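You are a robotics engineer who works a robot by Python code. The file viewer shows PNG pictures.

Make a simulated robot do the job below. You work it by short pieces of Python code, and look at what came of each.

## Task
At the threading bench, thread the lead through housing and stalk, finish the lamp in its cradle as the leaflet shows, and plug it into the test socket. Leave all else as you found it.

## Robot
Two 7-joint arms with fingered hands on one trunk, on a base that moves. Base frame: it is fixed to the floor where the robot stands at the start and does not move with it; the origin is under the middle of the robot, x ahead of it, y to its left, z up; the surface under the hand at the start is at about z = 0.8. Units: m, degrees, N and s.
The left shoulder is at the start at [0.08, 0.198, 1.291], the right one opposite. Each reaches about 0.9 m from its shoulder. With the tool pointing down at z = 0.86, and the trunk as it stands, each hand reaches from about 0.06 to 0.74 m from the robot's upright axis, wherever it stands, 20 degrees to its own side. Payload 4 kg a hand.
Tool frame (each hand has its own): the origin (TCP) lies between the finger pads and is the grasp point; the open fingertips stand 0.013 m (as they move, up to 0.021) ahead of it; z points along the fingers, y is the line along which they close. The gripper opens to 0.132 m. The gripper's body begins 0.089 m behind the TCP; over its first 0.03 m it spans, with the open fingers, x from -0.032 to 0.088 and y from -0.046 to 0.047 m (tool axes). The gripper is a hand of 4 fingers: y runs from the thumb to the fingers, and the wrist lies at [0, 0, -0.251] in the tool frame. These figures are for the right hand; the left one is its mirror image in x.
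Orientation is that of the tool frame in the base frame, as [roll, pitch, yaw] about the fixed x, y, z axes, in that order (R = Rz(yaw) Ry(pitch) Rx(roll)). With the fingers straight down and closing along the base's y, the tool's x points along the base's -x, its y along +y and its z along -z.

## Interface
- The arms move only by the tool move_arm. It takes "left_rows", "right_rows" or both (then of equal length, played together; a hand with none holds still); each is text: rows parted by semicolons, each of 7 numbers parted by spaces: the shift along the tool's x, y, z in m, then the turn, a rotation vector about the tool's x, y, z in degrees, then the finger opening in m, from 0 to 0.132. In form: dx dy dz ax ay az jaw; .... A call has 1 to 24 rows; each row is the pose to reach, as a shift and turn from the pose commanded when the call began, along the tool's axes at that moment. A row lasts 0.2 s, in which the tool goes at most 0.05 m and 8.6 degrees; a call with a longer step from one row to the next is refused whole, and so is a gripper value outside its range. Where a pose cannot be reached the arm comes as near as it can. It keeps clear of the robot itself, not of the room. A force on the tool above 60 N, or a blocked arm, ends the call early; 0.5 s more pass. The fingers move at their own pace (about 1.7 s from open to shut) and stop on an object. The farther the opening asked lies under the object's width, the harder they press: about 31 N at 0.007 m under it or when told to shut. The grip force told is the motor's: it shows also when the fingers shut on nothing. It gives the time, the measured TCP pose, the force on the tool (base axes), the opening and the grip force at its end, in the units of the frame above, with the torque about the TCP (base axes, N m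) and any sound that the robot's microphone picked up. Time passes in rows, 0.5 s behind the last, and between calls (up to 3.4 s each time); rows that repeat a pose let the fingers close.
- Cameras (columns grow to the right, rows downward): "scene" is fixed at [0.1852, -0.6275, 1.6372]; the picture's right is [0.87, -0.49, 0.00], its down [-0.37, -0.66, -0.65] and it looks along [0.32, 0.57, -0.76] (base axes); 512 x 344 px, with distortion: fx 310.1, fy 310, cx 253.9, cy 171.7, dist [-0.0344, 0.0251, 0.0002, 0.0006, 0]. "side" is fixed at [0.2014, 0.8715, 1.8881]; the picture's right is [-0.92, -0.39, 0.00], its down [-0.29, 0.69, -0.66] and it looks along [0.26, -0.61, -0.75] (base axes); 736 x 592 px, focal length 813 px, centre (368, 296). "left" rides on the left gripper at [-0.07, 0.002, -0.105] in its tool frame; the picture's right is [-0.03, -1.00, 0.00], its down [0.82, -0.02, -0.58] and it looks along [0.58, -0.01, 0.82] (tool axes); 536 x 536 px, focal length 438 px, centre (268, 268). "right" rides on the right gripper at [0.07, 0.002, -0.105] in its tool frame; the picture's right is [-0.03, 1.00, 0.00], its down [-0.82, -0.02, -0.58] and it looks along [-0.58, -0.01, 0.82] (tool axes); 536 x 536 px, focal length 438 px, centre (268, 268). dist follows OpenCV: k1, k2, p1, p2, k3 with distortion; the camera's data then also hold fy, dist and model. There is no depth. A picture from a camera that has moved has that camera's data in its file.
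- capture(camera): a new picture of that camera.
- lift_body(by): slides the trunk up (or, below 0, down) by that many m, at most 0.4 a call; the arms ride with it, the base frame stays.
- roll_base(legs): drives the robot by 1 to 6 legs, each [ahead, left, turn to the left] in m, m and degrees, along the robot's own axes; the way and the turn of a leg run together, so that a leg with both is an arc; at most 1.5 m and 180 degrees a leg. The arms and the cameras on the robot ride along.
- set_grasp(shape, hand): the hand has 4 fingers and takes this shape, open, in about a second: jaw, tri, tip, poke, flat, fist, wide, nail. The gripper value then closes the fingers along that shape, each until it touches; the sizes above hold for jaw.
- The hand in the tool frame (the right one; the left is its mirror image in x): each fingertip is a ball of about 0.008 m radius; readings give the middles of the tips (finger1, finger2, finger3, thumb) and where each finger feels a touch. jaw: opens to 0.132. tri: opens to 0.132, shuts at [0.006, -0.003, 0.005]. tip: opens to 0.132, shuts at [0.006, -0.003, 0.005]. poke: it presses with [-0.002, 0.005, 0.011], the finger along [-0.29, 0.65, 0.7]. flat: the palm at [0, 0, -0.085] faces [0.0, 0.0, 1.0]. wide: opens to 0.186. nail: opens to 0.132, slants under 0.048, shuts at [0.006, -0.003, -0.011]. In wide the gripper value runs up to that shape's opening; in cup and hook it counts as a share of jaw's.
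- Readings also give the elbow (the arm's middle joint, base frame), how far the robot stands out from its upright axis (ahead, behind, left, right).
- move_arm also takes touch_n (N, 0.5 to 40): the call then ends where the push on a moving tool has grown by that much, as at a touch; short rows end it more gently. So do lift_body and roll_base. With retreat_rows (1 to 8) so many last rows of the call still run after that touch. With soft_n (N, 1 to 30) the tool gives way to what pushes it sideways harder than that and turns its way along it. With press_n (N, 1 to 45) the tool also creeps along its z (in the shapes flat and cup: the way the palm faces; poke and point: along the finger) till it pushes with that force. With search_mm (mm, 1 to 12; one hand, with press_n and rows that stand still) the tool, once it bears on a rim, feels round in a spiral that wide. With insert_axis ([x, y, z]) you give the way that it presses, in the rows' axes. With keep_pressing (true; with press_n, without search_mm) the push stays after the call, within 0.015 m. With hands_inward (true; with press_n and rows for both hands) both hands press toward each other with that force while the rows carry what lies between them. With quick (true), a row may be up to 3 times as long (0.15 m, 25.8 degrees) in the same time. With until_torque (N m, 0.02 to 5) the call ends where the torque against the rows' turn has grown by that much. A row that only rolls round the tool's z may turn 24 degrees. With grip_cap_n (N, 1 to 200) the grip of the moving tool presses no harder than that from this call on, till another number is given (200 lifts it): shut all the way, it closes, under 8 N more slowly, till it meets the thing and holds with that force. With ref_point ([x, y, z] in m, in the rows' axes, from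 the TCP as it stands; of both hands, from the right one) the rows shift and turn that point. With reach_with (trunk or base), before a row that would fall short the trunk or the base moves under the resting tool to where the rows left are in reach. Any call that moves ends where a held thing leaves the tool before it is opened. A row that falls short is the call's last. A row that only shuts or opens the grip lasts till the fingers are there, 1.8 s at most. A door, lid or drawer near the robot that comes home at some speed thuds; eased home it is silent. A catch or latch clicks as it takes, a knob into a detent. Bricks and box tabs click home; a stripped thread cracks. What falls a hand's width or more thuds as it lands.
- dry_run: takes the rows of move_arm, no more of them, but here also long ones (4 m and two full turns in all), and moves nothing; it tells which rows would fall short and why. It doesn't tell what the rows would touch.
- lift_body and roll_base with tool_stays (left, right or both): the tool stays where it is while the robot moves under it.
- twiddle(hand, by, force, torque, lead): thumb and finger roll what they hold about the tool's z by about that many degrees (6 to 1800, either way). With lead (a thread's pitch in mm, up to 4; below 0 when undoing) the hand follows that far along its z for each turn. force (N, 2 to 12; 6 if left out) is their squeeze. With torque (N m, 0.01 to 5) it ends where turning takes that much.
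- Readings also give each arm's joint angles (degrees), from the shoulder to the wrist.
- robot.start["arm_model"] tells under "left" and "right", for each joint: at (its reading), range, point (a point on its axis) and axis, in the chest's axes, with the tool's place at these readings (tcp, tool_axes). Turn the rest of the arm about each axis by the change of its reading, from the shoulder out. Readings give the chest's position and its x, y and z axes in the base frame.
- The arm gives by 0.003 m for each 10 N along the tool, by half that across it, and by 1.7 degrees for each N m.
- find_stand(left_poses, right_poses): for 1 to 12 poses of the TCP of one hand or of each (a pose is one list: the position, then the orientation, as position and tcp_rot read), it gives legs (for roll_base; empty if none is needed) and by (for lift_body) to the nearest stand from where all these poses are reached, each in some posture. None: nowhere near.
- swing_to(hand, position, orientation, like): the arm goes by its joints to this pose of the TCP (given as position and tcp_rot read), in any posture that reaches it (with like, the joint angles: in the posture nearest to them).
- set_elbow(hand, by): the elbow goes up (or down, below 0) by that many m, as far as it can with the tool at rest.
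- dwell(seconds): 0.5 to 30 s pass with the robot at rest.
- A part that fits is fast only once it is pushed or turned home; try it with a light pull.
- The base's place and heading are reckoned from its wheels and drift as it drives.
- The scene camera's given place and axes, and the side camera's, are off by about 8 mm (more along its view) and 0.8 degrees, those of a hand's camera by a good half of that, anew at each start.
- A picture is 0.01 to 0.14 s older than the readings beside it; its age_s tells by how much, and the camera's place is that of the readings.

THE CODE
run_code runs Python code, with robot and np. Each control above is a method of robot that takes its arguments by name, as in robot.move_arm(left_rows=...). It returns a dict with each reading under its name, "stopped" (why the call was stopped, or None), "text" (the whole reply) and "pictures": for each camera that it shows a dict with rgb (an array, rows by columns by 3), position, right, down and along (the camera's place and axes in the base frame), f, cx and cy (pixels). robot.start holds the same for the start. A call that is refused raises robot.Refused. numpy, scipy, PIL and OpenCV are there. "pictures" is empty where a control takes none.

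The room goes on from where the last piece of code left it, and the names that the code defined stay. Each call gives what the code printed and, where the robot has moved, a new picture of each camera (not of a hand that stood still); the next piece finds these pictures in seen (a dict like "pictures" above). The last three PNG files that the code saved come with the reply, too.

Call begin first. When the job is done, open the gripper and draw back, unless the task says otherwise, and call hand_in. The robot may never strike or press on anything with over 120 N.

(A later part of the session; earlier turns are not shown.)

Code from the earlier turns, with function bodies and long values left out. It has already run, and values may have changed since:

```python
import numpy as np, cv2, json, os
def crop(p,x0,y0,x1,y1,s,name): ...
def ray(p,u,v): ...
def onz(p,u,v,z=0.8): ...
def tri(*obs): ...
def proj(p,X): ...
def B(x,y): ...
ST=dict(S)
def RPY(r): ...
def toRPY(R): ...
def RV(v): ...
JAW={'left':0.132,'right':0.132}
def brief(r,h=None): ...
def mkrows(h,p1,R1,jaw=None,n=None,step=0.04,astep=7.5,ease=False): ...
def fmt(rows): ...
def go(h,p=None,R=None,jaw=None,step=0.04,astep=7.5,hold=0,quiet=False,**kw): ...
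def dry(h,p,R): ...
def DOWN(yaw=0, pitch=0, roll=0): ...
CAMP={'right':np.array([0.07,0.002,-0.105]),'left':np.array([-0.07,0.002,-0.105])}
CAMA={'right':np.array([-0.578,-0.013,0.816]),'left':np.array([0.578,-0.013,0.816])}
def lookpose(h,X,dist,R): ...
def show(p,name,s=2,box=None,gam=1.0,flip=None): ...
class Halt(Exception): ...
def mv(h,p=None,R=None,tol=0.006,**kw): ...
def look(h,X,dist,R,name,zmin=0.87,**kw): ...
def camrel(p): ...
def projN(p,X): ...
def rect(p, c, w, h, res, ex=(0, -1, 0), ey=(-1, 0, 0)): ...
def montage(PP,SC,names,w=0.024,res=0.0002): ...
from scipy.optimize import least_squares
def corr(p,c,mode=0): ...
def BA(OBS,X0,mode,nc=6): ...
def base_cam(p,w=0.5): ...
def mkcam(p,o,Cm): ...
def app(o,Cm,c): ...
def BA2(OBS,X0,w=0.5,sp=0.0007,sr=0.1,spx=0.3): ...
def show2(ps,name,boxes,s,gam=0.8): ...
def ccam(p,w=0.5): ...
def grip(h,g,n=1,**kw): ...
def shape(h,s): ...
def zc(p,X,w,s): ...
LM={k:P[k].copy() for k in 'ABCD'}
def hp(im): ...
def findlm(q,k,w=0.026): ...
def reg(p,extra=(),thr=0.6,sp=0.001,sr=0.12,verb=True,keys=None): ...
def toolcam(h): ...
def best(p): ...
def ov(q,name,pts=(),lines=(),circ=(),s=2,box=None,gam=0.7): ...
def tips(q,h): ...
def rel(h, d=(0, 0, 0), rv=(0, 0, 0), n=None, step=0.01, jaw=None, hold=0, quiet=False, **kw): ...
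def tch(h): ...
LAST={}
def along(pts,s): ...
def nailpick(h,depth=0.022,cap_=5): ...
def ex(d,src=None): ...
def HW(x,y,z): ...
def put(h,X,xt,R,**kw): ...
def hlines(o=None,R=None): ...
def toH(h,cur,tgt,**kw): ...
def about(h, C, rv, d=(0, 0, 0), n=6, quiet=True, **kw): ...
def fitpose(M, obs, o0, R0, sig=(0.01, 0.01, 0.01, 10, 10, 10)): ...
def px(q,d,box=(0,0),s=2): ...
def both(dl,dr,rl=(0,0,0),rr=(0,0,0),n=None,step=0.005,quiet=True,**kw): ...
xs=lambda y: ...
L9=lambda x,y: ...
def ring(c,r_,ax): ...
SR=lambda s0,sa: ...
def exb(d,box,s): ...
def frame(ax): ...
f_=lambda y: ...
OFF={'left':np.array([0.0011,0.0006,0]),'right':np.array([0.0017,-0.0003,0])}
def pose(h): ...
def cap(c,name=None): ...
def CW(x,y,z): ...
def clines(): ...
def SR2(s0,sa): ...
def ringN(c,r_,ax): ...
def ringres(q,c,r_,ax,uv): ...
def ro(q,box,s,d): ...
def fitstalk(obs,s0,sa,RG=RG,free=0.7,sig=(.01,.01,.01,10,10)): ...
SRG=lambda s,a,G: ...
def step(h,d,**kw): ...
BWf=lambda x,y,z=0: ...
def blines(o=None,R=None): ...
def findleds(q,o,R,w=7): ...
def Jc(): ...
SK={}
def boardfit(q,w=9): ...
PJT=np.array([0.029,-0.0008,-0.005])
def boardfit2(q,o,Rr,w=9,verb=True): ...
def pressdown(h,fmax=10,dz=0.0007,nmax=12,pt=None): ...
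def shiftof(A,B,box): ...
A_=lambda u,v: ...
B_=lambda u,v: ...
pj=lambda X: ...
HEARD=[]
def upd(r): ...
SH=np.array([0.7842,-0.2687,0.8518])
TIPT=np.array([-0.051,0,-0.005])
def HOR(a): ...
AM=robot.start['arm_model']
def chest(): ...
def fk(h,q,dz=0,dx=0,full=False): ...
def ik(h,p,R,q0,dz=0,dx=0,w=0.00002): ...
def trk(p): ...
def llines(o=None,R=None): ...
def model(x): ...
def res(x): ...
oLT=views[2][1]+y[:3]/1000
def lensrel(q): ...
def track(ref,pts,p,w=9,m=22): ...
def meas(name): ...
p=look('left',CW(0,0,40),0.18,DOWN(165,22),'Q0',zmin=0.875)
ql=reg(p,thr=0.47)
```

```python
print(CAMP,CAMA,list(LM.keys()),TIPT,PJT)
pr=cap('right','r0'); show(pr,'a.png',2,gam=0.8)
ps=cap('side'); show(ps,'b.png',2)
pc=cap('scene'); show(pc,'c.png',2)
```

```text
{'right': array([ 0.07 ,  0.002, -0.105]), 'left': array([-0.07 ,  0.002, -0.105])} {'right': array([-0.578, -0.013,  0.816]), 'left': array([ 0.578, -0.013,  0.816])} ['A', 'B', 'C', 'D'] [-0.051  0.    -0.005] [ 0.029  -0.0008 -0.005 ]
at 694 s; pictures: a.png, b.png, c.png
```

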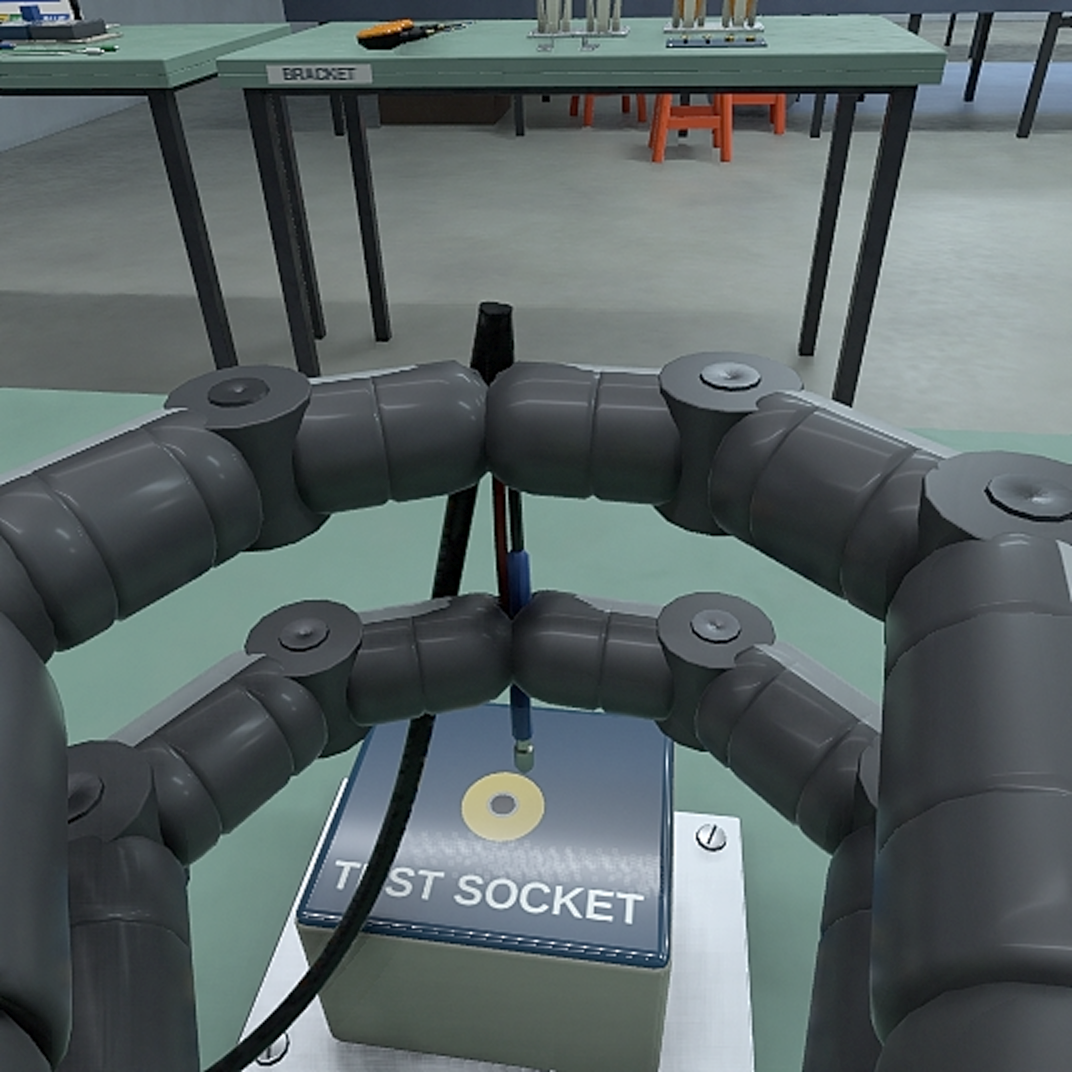

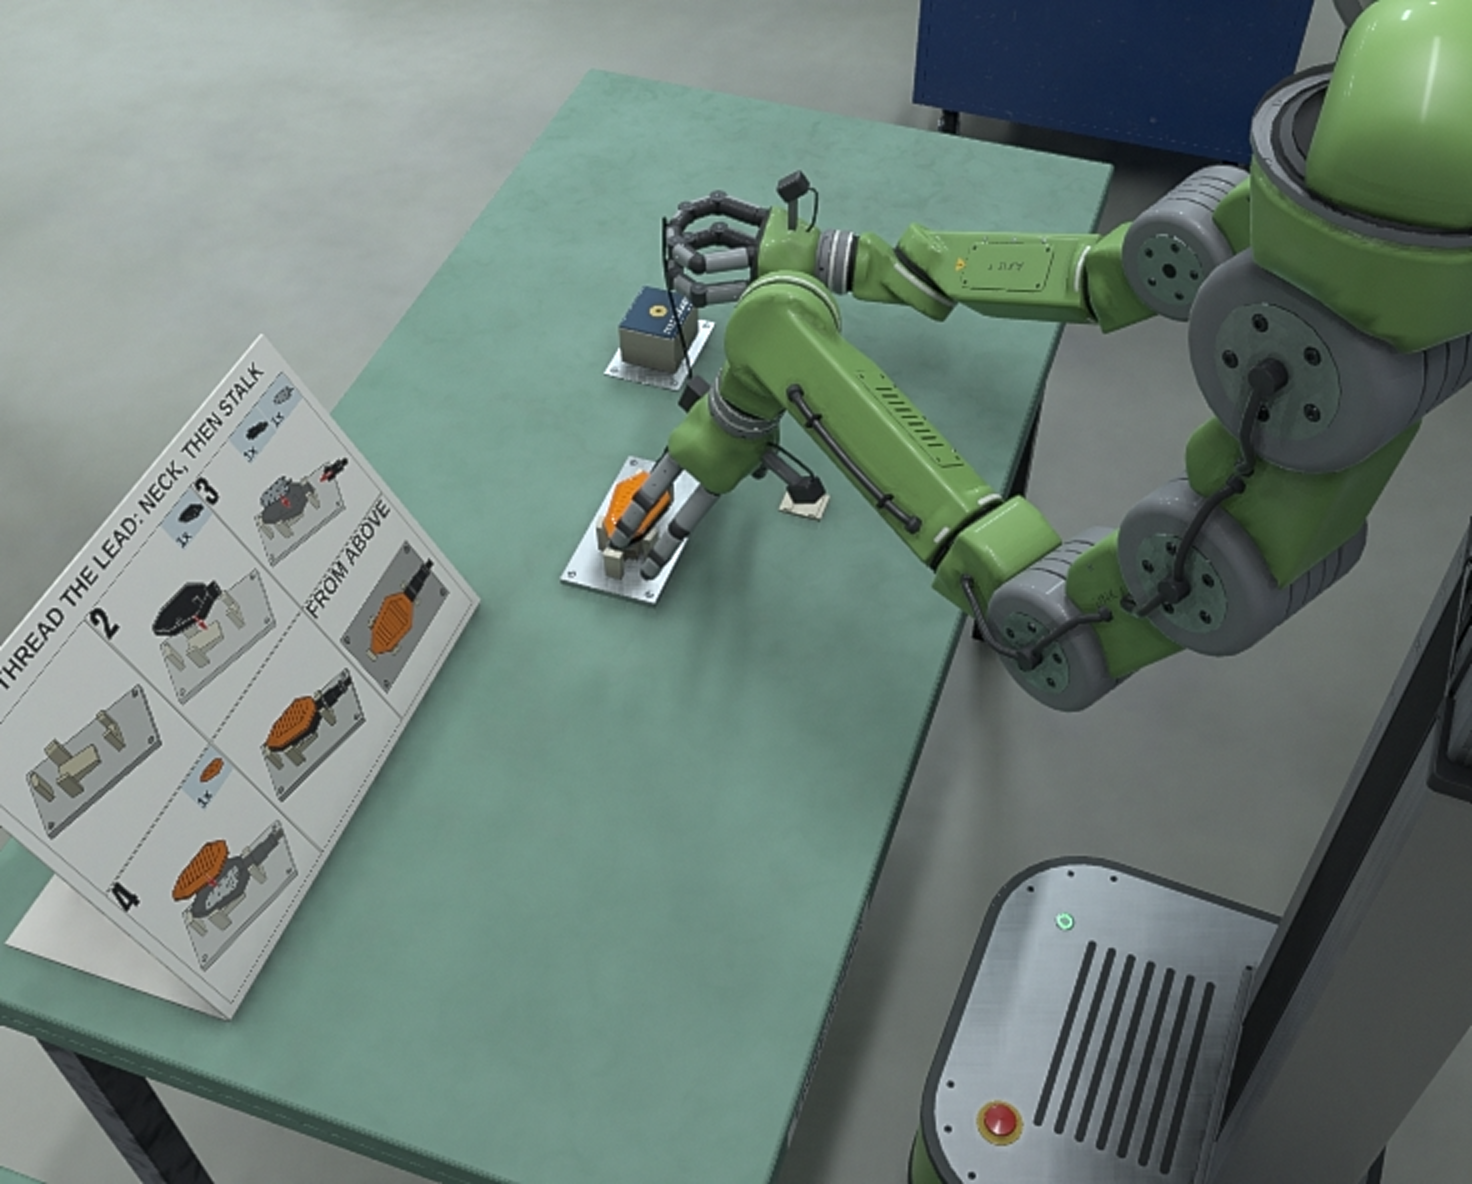

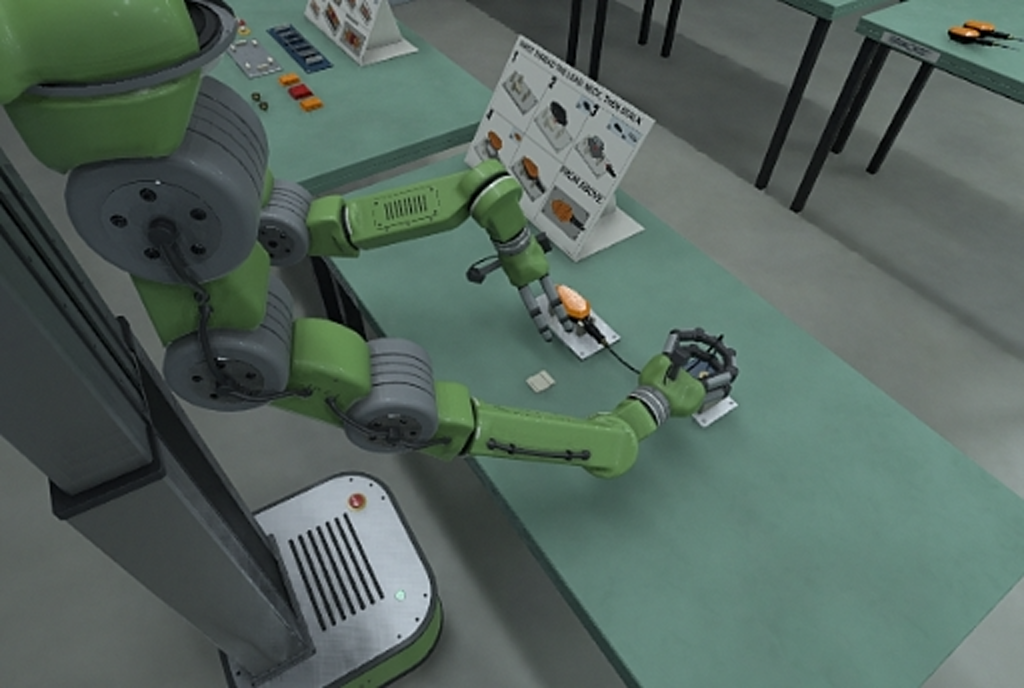

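```python
rel('left',[0,0,0.11],step=0.03,quiet=True)
X=np.array([0.778,-0.272,0.90]); R=DOWN(97,32)
p=lookpose('left',X,0.27,R); print(p)
r=dry('left',p,R)
```

```text
[ 0.7602 -0.1391  0.9522]
left hand would fall short: row 4, 5, 6 (row 4: joint 5 at its end (1 is at the shoulder); short by 0.007 m and 3.0 degrees; another posture of the arm reaches the last pose; with reach_with the robot looks for a place from which the rows are in reach)
left fingertips at the last pose, as now bent (base frame): [[0.685, -0.136, 0.939], [0.688, -0.167, 0.957], [0.835, -0.148, 0.958], [0.831, -0.117, 0.939]]
at 695 s; pictures: scene, left, side
```

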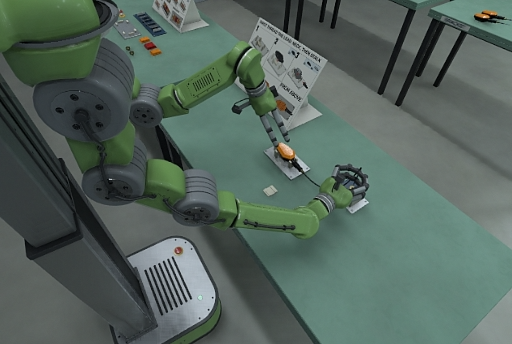

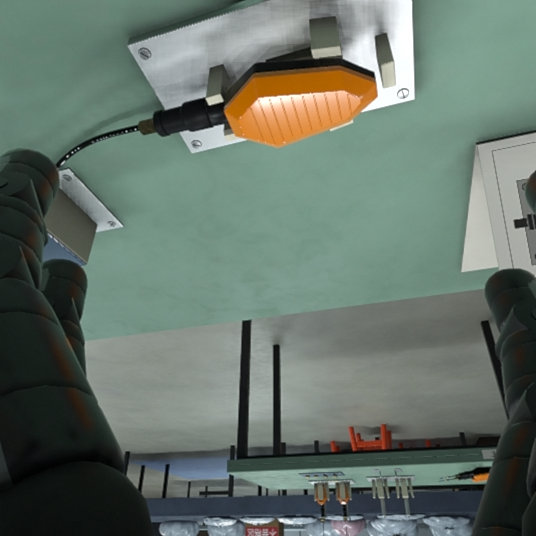

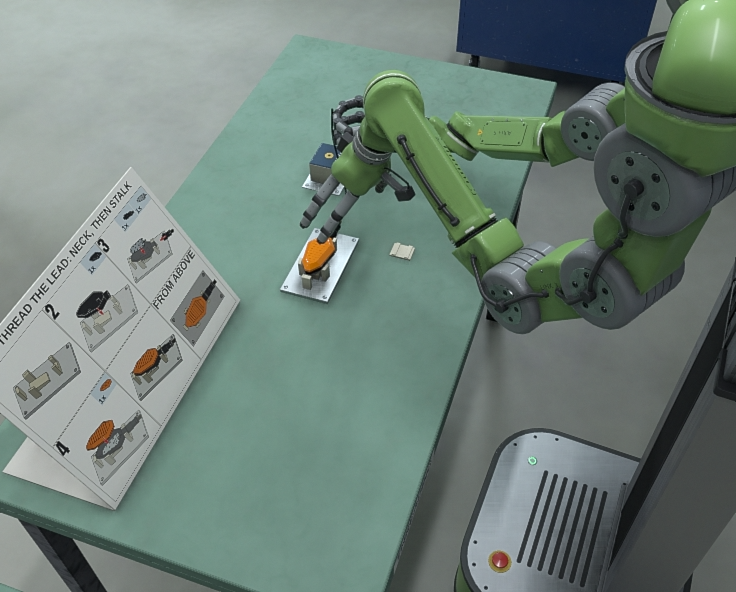

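```python
print(ST['left_joint angles'], ST['right_joint angles'])
for yaw,pit,d in [(97,15,0.27),(110,25,0.27),(120,32,0.27),(105,20,0.25),(97,22,0.27)]:
    R=DOWN(yaw,pit); p=lookpose('left',X,d,R); print(yaw,pit,p); r=dry('left',p,R)
print(robot.start['arm_model']['left'])
```

```text
[-27.9, 5.8, 24.7, 92.4, 130.6, 126.1, 56.3] [20.7, -4.8, 40.0, 29.3, 136.2, -46.7, -29.4]
97 15 [ 0.7627 -0.1601  0.9891]
left hand would fall short: row 6 (row 6: joint 5 at its end (1 is at the shoulder); short by 0.014 m and 5.0 degrees; the last pose is in reach with the trunk moved by -0.1 m; with reach_with the robot looks for a place from which the rows are in reach)
left fingertips at the last pose, as now bent (base frame): [[0.687, -0.154, 0.98], [0.691, -0.188, 0.989], [0.838, -0.17, 0.99], [0.833, -0.134, 0.98]]
110 25 [ 0.7332 -0.1534  0.9681]
left hand would fall short: row 6 (row 6: joint 5 at its end (1 is at the shoulder); short by 0.012 m and 4.0 degrees; another posture of the arm reaches the last pose; with reach_with the robot looks for a place from which the rows are in reach)
left fingertips at the last pose, as now bent (base frame): [[0.658, -0.166, 0.957], [0.67, -0.197, 0.971], [0.809, -0.146, 0.972], [0.797, -0.114, 0.956]]
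120 32 [ 0.7096 -0.1566  0.9522]
left hand would fall short: row 6 (row 6: joint 5 at its end (1 is at the shoulder); short by 0.023 m and 6.0 degrees; another posture of the arm reaches the last pose; with reach_with the robot looks for a place from which the rows are in reach)
left fingertips at the last pose, as now bent (base frame): [[0.639, -0.183, 0.939], [0.654, -0.21, 0.958], [0.782, -0.136, 0.958], [0.766, -0.108, 0.939]]
105 20 [ 0.7499 -0.172   0.9675]
left hand would fall short: row 6 (row 6: joint 5 at its end (1 is at the shoulder); short by 0.016 m and 4.0 degrees; another posture of the arm reaches the last pose; with reach_with the robot looks for a place from which the rows are in reach)
left fingertips at the last pose, as now bent (base frame): [[0.674, -0.177, 0.958], [0.683, -0.21, 0.969], [0.826, -0.171, 0.97], [0.817, -0.138, 0.957]]
97 22 [ 0.7615 -0.1501  0.9747]
left hand would fall short: row 6 (row 6: joint 5 at its end (1 is at the shoulder); short by 0.028 m and 11.0 degrees; another posture of the arm reaches the last pose; with reach_with the robot looks for a place from which the rows are in reach)
left fingertips at the last pose, as now bent (base frame): [[0.686, -0.145, 0.964], [0.69, -0.178, 0.977], [0.837, -0.16, 0.978], [0.832, -0.126, 0.964]]
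{'at': [46.73, -18.95, 79.49, 57.46, 106.29, 163.42, 149.54], 'range': [[-107.0, 107.0], [-66.0, 124.0], [-26.0, 95.0], [2.0, 147.0], [-164.0, 164.0], [-164.0, 164.0], [-172.0, 172.0]], 'point': [[0.0773, 0.198, 0.1003], [0.0775, 0.198, 0.0002], [0.0404, 0.1582, -0.1587], [0.1529, 0.2775, -0.2097], [0.2235, 0.3526, -0.1956], [0.3489, 0.4861, -0.098], [0.3491, 0.4861, -0.168]], 'axis': [[-0.002, 0.0003, 1.0], [0.7282, -0.6854, 0.0016], [0.7282, -0.6854, 0.0016], [0.7282, -0.6854, 0.0016], [-0.6043, -0.6431, -0.4704], [-0.748, -0.439, 0.4978], [-0.0033, 0.0001, 1.0]], 'slides': [False, False, False, False, False, False, False], 'tcp': [0.3497, 0.4861, -0.3493], 'tool_axes': [[-1.0, -0.0002, -0.0032], [-0.0001, 1.0, -0.0001], [0.0033, -0.0001, -1.0]]}
at 695 s; pictures: scene, side
```

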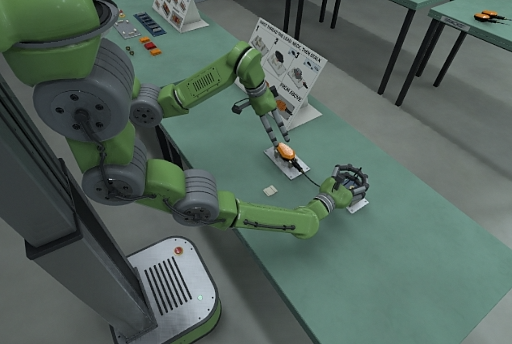

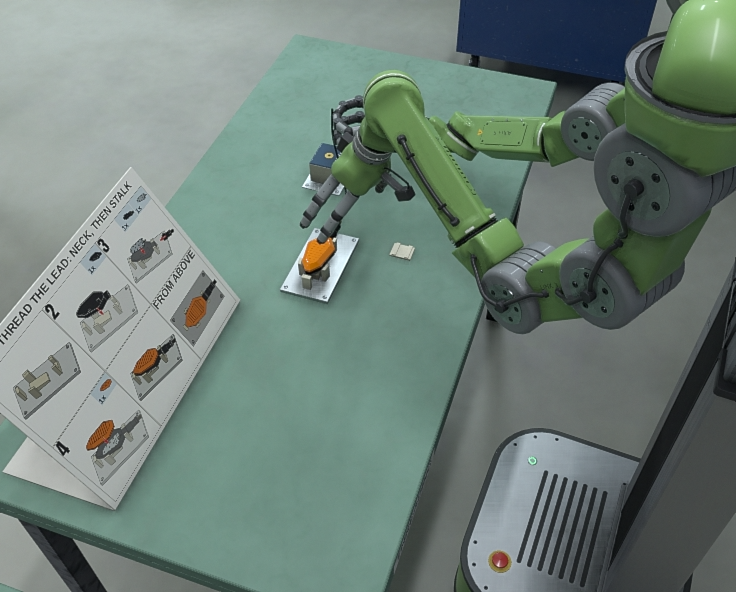

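```python
print(fk('left',ST['left_joint angles']), pose('left'))
for yaw,pit,rol,d in [(97,10,0,0.27),(105,15,10,0.27),(105,20,-10,0.27),(97,25,15,0.27),(97,25,-15,0.27),(97,25,0,0.33)]:
    R=DOWN(yaw,pit,rol); p=lookpose('left',X,d,R); print(yaw,pit,rol,p,'cam',p+R@CAMP['left']); r=robot.dry_run(left_rows=fmt(mkrows('left',p,R,n=6))); print(r['text'][:200])
```

```text
(array([ 0.631 , -0.0151,  0.9889]), array([[ 0.8943, -0.2564,  0.3666],
       [-0.2373, -0.9666, -0.0968],
       [ 0.3793, -0.0005, -0.9253]])) (array([ 0.6328, -0.0158,  0.9869]), array([[ 0.8954, -0.2571,  0.3636],
       [-0.2382, -0.9664, -0.0967],
       [ 0.3762,  0.    , -0.9265]]))
97 10 0 [ 0.7637 -0.1682  0.9986] cam [ 0.7511 -0.0819  1.0899]
left hand would fall short: row 6 (row 6: the arm is stretched; short by 0.022 m and 8.0 degrees; no clear posture reaches the last pose from here; it does with the base 0.1 m ahead and 0.0 to the lef
105 15 10 [ 0.7281 -0.1689  0.9872] cam [ 0.6842 -0.0831  1.0686]
every row is in reach
left fingertips at the last pose, as now bent (base frame): [[0.655, -0.176, 0.966], [0.664, -0.21, 0.975], [0.803, -0.165, 1.0], [0.793, -0.131, 0.991]]
105 20 -10 [ 0.7649 -0.1515  0.9775] cam [ 0.7544 -0.0495  1.0511]
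left hand would fall short: row 5, 6 (row 5: joint 5 at its end (1 is at the shoulder); short by 0.009 m and 3.0 degrees; no clear posture reaches the last pose from here; it does with the base 0.1 m 
97 25 15 [ 0.7317 -0.1518  0.9642] cam [ 0.6899 -0.0501  1.0261]
every row is in reach
left fingertips at the last pose, as now bent (base frame): [[0.661, -0.155, 0.936], [0.665, -0.188, 0.95], [0.805, -0.153, 0.986], [0.8, -0.12, 0.97]]
97 25 -15 [ 0.7909 -0.1442  0.9649] cam [ 0.803  -0.0354  1.0277]
left hand would fall short: row 4, 5, 6 (row 4: joint 5 at its end (1 is at the shoulder); short by 0.014 m and 5.0 degrees; no clear posture reaches the last pose from here; it does with the base 0.2
97 25 0 [ 0.7539 -0.0948  0.9979] cam [0.7388 0.012  1.0634]
left hand would fall short: row 6 (row 6: joint 5 at its end (1 is at the shoulder); short by 0.012 m and 5.0 degrees; another posture of the arm reaches the last pose; with reach_with the robot looks
at 695 s; pictures: scene, side
```

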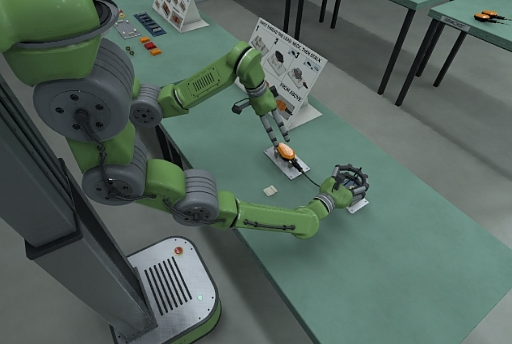

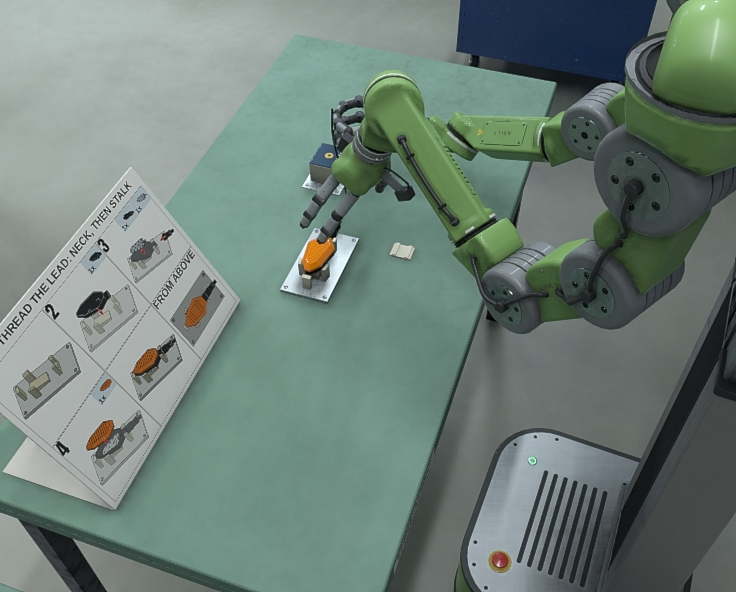

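```python
rl=np.array(AM['left']['range']); q0=np.array(ST['left_joint angles'])
def vp(camdes,X,ang=12):
    def res(q):
        p,R=fk('left',q); c=p+R@CAMP['left']; a=R@CAMA['left']; d=(X-c)/np.linalg.norm(X-c)
        an=np.degrees(np.arccos(np.clip(a@d,-1,1)))
        tp=[p+R@np.array([sx*0.018,sy*0.08,0.013]) for sx in(-1,1) for sy in (-1,1)]
        return np.r_[c-camdes,0.01*max(0,an-ang),[5*max(0,0.915-t[2]) for t in tp],[5*max(0,-0.165-t[1]) for t in tp],0.00005*(q-q0)]
    s=least_squares(res,q0,bounds=(rl[:,0]+7,rl[:,1]-7)) if np.all(q0>rl[:,0]+7) else least_squares(res,np.clip(q0,rl[:,0]+7.1,rl[:,1]-7.1),bounds=(rl[:,0]+7,rl[:,1]-7))
    p,R=fk('left',s.x); return s.x,p,R
for cd in [(0.76,-0.05,0.97),(0.74,-0.05,0.97),(0.78,-0.05,0.99)]:
    q,p,R=vp(np.array(cd),X); c=p+R@CAMP['left']; print(q.round(0),p,'cam',c,'rpy',toRPY(R),'z',R[:,2],'Xt',(R.T@(X-c))/np.linalg.norm(X-c))
    r=robot.dry_run(left_rows=fmt(mkrows('left',p,R,n=6))); print(r['text'])
```

```text
[-29.  58. -12.  48. 157.  87.   7.] [ 0.7746 -0.1365  0.9519] cam [ 0.7386 -0.047   1.0333] rpy [-163.1333  -13.1531  -87.6914] z [ 0.2987 -0.2059 -0.9319] Xt [0.719  0.0891 0.6892]
every row is in reach
left fingertips at the last pose, as now bent (base frame): [[0.704, -0.128, 0.923], [0.706, -0.164, 0.93], [0.847, -0.148, 0.973], [0.845, -0.112, 0.965]]
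[-28.  57. -12.  50. 157.  92.   9.] [ 0.7592 -0.1315  0.9463] cam [ 0.7238 -0.0425  1.0285] rpy [-167.7653  -14.0301  -82.9796] z [ 0.2393 -0.2092 -0.9482] Xt [0.7307 0.0495 0.6808]
every row is in reach
left fingertips at the last pose, as now bent (base frame): [[0.686, -0.129, 0.923], [0.691, -0.163, 0.931], [0.833, -0.138, 0.962], [0.829, -0.102, 0.953]]
[-29.  61. -12.  42. 157.  84.  -5.] [ 0.7819 -0.1357  0.9536] cam [ 0.7609 -0.0478  1.0417] rpy [-161.2799   -8.0492  -99.7445] z [ 0.2939 -0.185  -0.9378] Xt [0.7378 0.0108 0.6748]
every row is in reach
left fingertips at the last pose, as now bent (base frame): [[0.716, -0.111, 0.924], [0.71, -0.147, 0.928], [0.849, -0.163, 0.976], [0.855, -0.127, 0.971]]
at 695 s; pictures: scene, side
```

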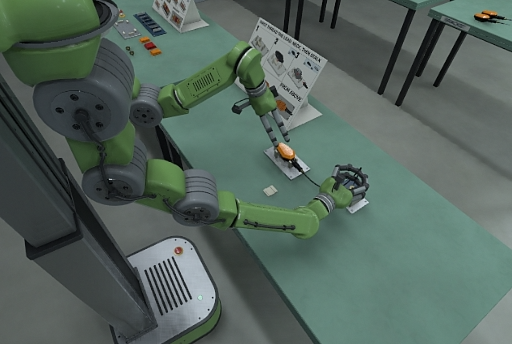

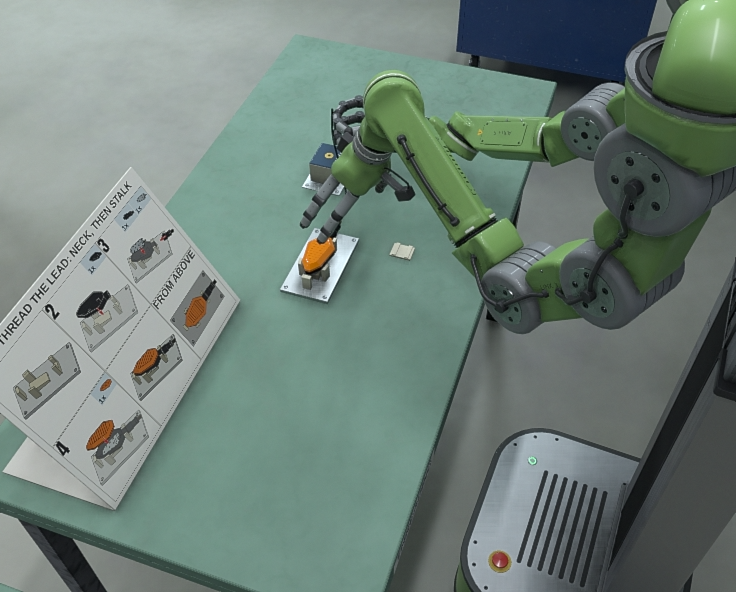

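```python
q,p,R=vp(np.array((0.76,-0.05,0.97)),X)
mv('left',p,R,step=0.03); brief(LAST)
pl=cap('left','lp1'); pr=cap('right','rp1')
print(proj(ccam(pl),SH))
show(pl,'a.png',2,gam=0.7,flip=True)
```

```text
left p [0.7753, -0.1375, 0.9533] r [-163.0, -13.3, -87.7] F [-0.2, 0.4, 0.6] T [-0.02, 0.0, -0.02] gap 0.1319 gf 0.0 j [-28.8, 50.3, 3.2, 41.0, 157.1, 86.9, 7.1]
right p [0.7742, -0.2758, 0.9307] r [-171.4, -89.7, 3.5] F [0.0, 0.1, 0.1] T [-0.02, -0.01, 0.01] gap 0.0004 gf 4.4 j [20.7, -5.1, 40.2, 29.5, 136.2, -46.7, -29.3]
  t 698.0 stopped None {'right_touch': [None, [-0.0165, 0.0021, -0.0041], [-0.0178, -0.0018, -0.0035], None], "left joints allow a turn about the tool's z of": [180.0, -160.0], 'stops so far': 2}
[221.5837 277.9118]
at 698 s; pictures: scene, right, left, side, a.png
```

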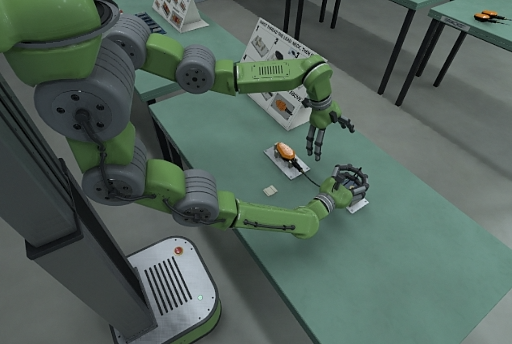

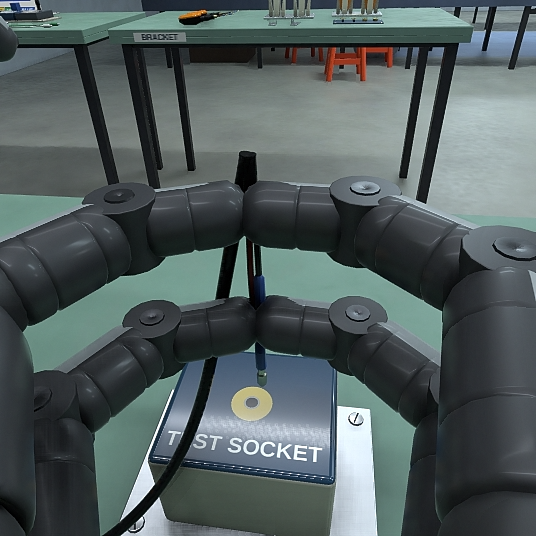

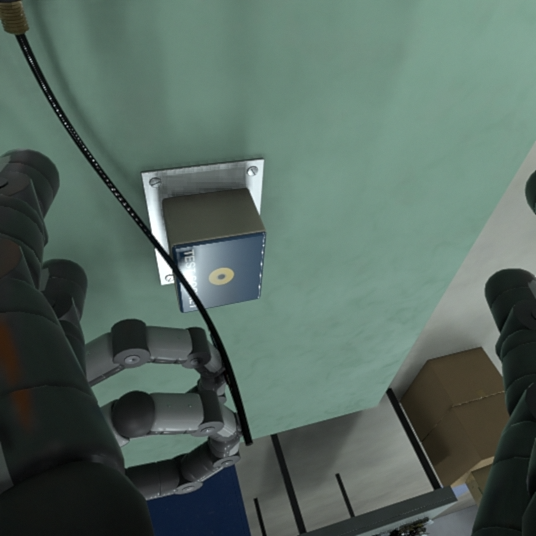

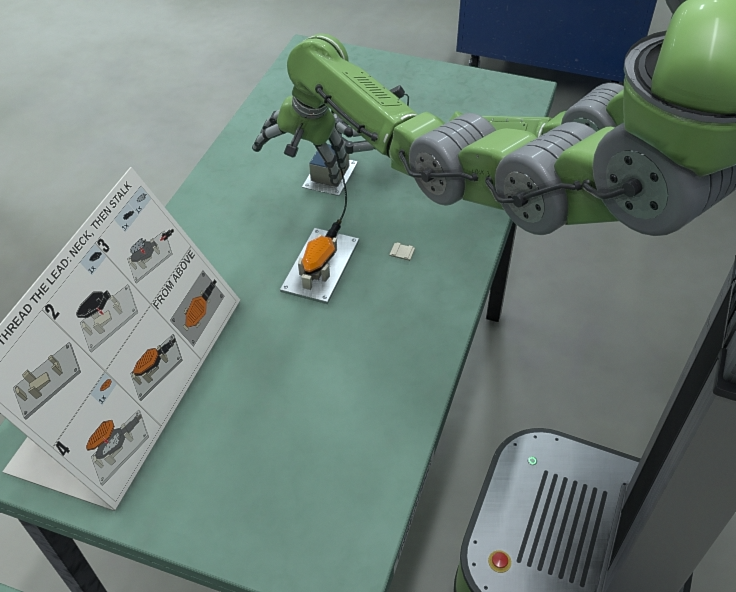

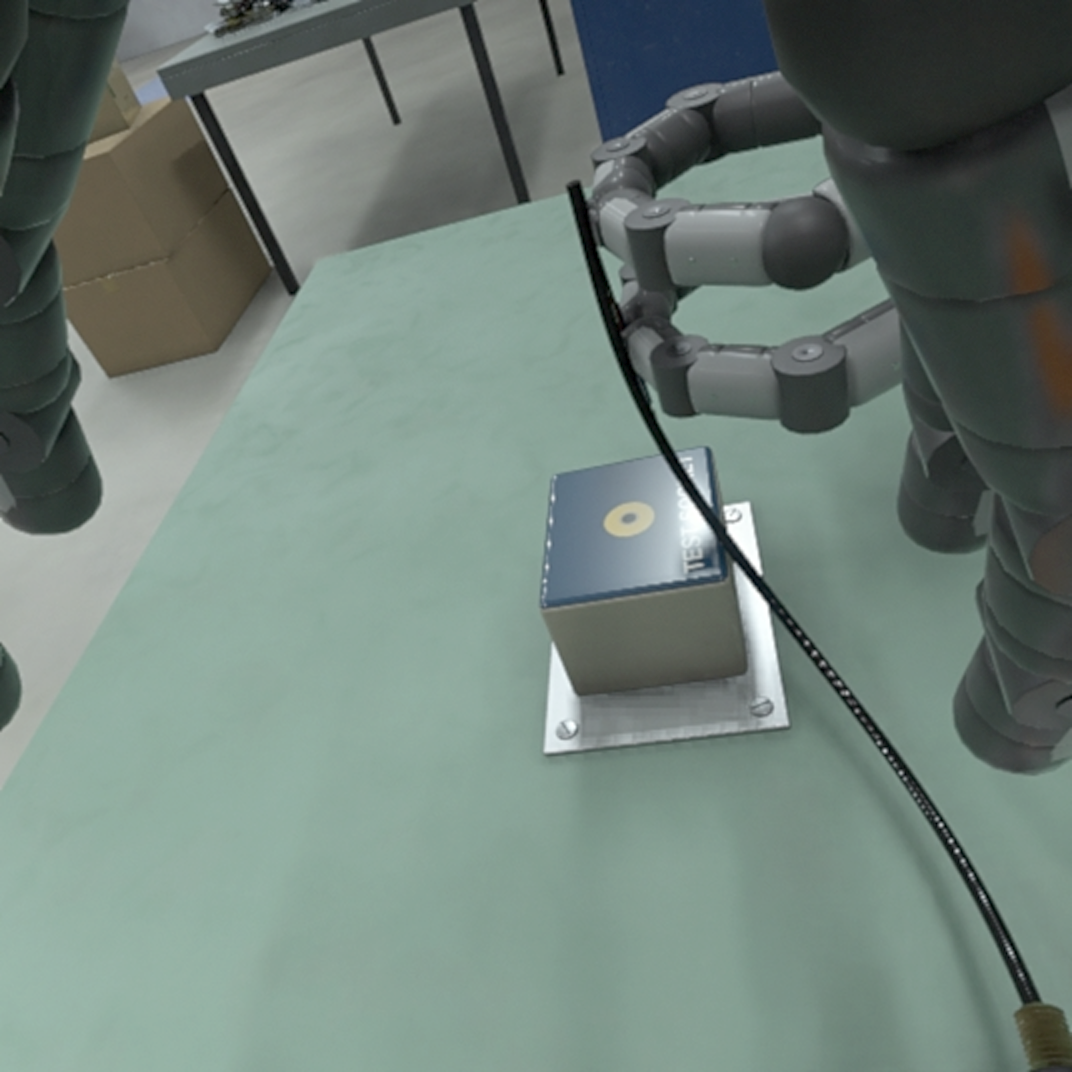

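```python
show(pl,'a.png',5,box=(150,260,290,460),gam=0.55)
show(pr,'b.png',4,box=(190,140,330,430),gam=0.6)
```

```text
at 698 s; pictures: a.png, b.png
```

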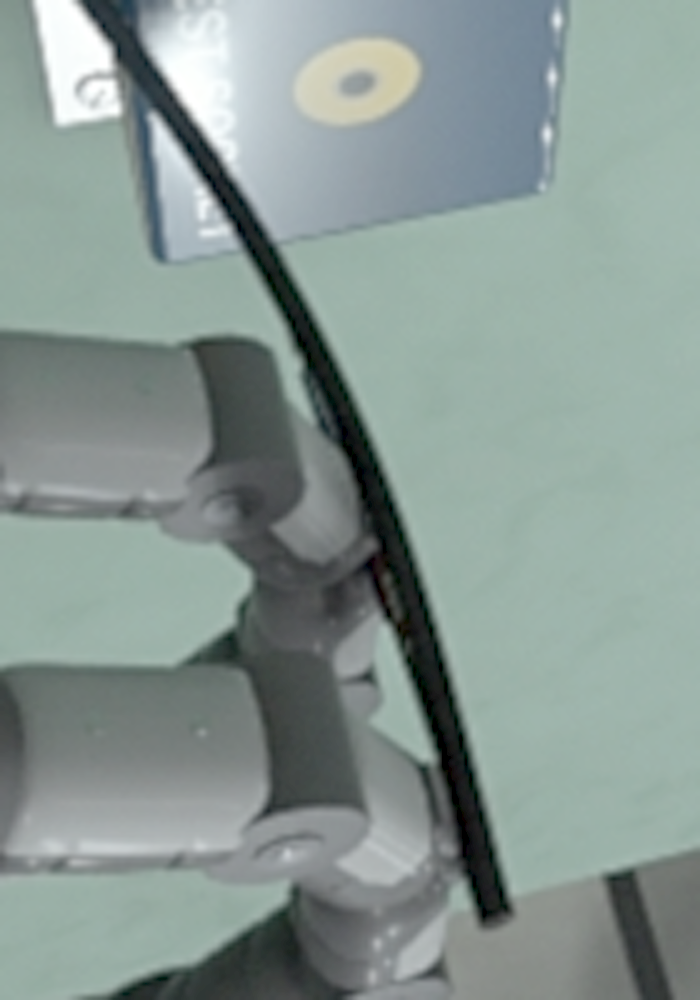

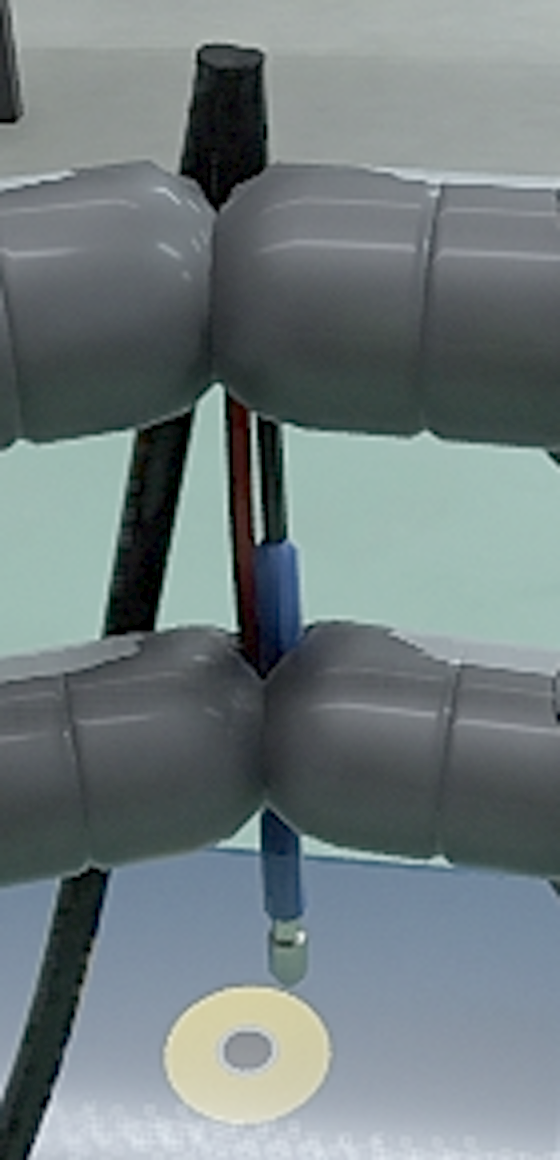

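```python
ql=ccam(pl); qr=ccam(pr)
hl=np.array([150+357/5,260+82/5]); hr=np.array([190+247/4,140+1051/4])
print('hole',tri((ql,*hl),(qr,*hr)),SH, proj(ql,SH),hl,proj(qr,SH),hr)
top=tri((ql,249,443.4),(qr,247.5,154.3)); tip=tri((ql,211.3,333),(qr,262.2,386))
print(top,tip); d=top[0]-tip[0]; print(np.linalg.norm(d),d/np.linalg.norm(d))
t,R=best(qr); print('tool',R.T@(top[0]-t),R.T@(tip[0]-t))
for k,v in SK.items(): print(k,proj(ql,v),proj(qr,v))
ov(ql,'a.png',pts=list(SK.values())+[SH],lines=[[tip[0],top[0]]],s=3,box=(130,140,300,460))
```

```text
hole (array([ 0.7843, -0.2693,  0.8498]), [0.25, 0.25]) [ 0.7842 -0.2687  0.8518] [221.5837 277.9118] [221.4 276.4] [250.4096 399.0863] [251.75 402.75]
(array([ 0.7754, -0.2752,  0.9596]), [0.2, 0.2]) (array([ 0.7687, -0.2792,  0.8846]), [2.69, 2.69])
0.07541082027870837 [0.0899 0.0528 0.9946]
tool [ 0.0295 -0.0011 -0.0006] [-0.0456  0.0014 -0.0078]
hole [221.9407 277.7977] [250.4298 398.6131]
k1 [156.3857 185.0934] [133.6312 517.6567]
k2 [170.7516 279.3994] [357.2719 549.6865]
k4 [247.9938 268.8054] [355.5749 413.5896]
k3 [252.9304 176.3468] [178.7438 394.9659]
at 698 s; pictures: a.png
```

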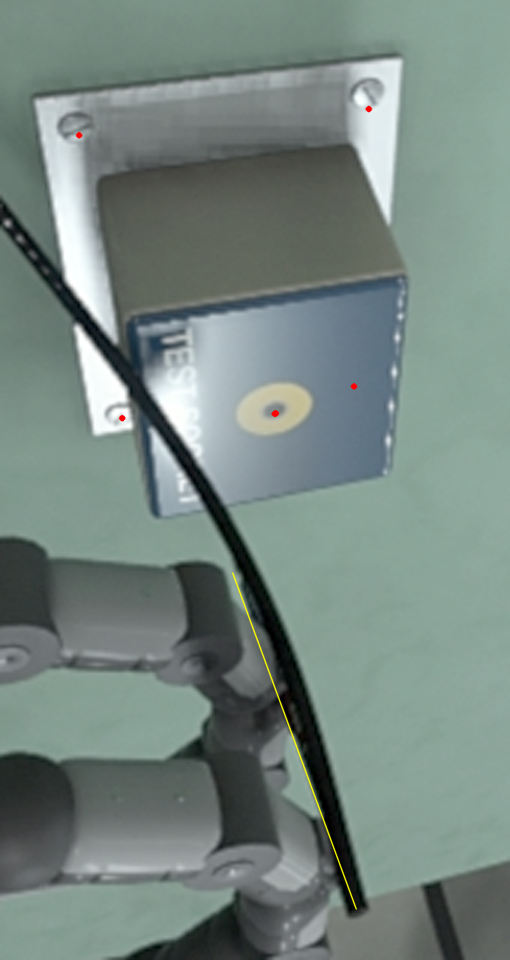

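```python
q0=np.array(ST['left_joint angles'])
for cd in [(0.83,-0.08,0.98),(0.86,-0.10,1.0)]:
    q,p,R=vp(np.array(cd),X,ang=18); c=p+R@CAMP['left']; print(q.round(0),p,'cam',c,'rpy',toRPY(R),'z',R[:,2],'Xt',(R.T@(X-c))/np.linalg.norm(X-c))
    r=robot.dry_run(left_rows=fmt(mkrows('left',p,R,n=6))); print(r['text'])
```

```text
Traceback (most recent call last):
  File "code157", line 3, in <module>
    q,p,R=vp(np.array(cd),X,ang=18); c=p+R@CAMP['left']; print(q.round(0),p,'cam',c,'rpy',toRPY(R),'z',R[:,2],'Xt',(R.T@(X-c))/np.linalg.norm(X-c))
          ~~^^^^^^^^^^^^^^^^^^^^^^^
  File "code153", line 8, in vp
    s=least_squares(res,q0,bounds=(rl[:,0]+7,rl[:,1]-7)) if np.all(q0>rl[:,0]+7) else least_squares(res,np.clip(q0,rl[:,0]+7.1,rl[:,1]-7.1),bounds=(rl[:,0]+7,rl[:,1]-7))
      ~~~~~~~~~~~~~^^^^^^^^^^^^^^^^^^^^^^^^^^^^^^^^^^^^^
ValueError: Initial guess is outside of provided bounds
at 698 s; pictures: none, as the robot has not moved
```

```python
q0=np.clip(np.array(ST['left_joint angles']),rl[:,0]+7.2,rl[:,1]-7.2)
for cd in [(0.83,-0.08,0.98),(0.86,-0.10,1.0)]:
    q,p,R=vp(np.array(cd),X,ang=18); c=p+R@CAMP['left']; print(q.round(0),p,'cam',c,'rpy',toRPY(R),'z',R[:,2],'Xt',(R.T@(X-c))/np.linalg.norm(X-c))
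    r=robot.dry_run(left_rows=fmt(mkrows('left',p,R,n=6))); print(r['text'])
```

```text
[-29.  67. -12.  31. 157.  70.   1.] [ 0.8189 -0.1367  0.9608] cam [ 0.7865 -0.0512  1.0477] rpy [-154.493    -5.3962 -100.1466] z [ 0.4089 -0.1594 -0.8985] Xt [0.7675 0.1678 0.6186]
every row is in reach
left fingertips at the last pose, as now bent (base frame): [[0.755, -0.111, 0.922], [0.75, -0.147, 0.925], [0.882, -0.164, 0.989], [0.888, -0.128, 0.985]]
[-28.  69. -12.  27. 157.  69.  -9.] [ 0.8241 -0.1251  0.9606] cam [ 0.8025 -0.0433  1.0542] rpy [-154.6347   -0.3334 -108.7511] z [ 0.404  -0.1426 -0.9036] Xt [0.8072 0.0764 0.5852]
every row is in reach
left fingertips at the last pose, as now bent (base frame): [[0.766, -0.088, 0.924], [0.755, -0.122, 0.923], [0.881, -0.164, 0.987], [0.893, -0.129, 0.987]]
at 698 s; pictures: scene, side
```

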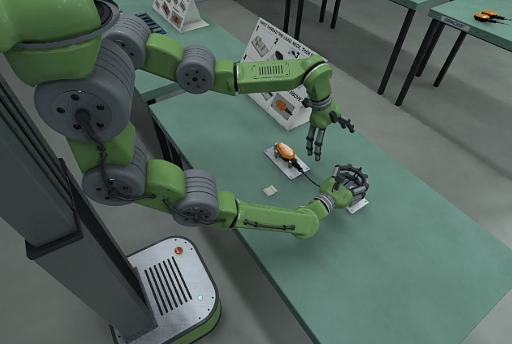

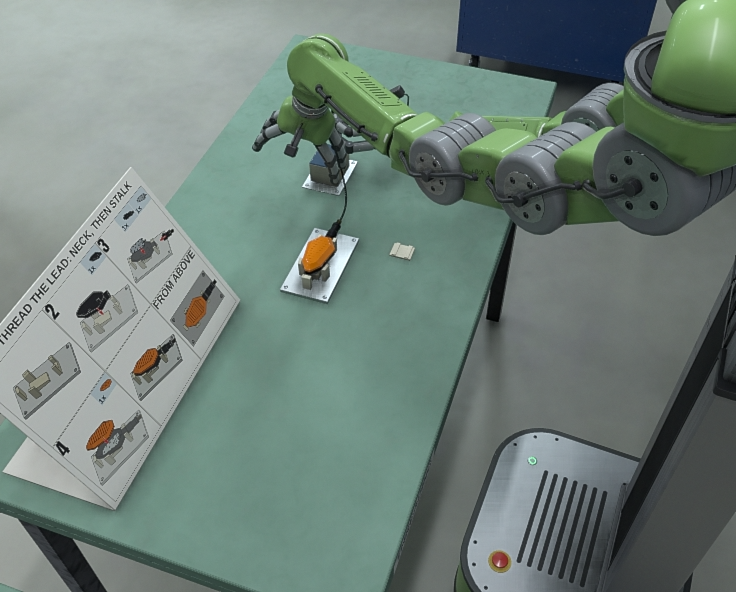

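```python
q,p,R=vp(np.array((0.83,-0.08,0.98)),X,ang=18)
mv('left',p,R,step=0.02); brief(LAST)
pl=cap('left','lp2'); pr=cap('right','rp2')
ql=ccam(pl); c=proj(ql,SH); c2=proj(ql,top[0]); print(c,c2)
bx=(int(min(c[0],c2[0]))-50,int(c[1])-25,int(max(c[0],c2[0]))+50,min(536,int(c2[1])+20)); print(bx)
show(pl,'a.png',5,box=bx,gam=0.55)
```

```text
left p [0.8166, -0.1371, 0.9602] r [-155.0, -5.5, -100.0] F [0.8, 0.4, -0.9] T [-0.02, 0.02, 0.02] gap 0.1319 gf 0.1 j [-29.0, 60.9, -3.3, 29.8, 156.3, 72.8, 0.6]
right p [0.7747, -0.2762, 0.9301] r [-164.6, -89.8, -3.6] F [-0.4, 0.7, -0.4] T [-0.02, 0.0, 0.0] gap 0.0004 gf 4.2 j [20.7, -5.1, 40.2, 29.5, 136.2, -46.7, -29.3]
  t 699.7 stopped None {'right_touch': [None, [-0.0168, 0.0016, -0.0046], [-0.0183, -0.0024, -0.0039], None], "left joints allow a turn about the tool's z of": [180.0, -170.0], 'stops so far': 2}
[180.3597 318.3293] [228.7064 481.3356]
(130, 293, 278, 501)
at 700 s; pictures: scene, right, left, side, a.png
```

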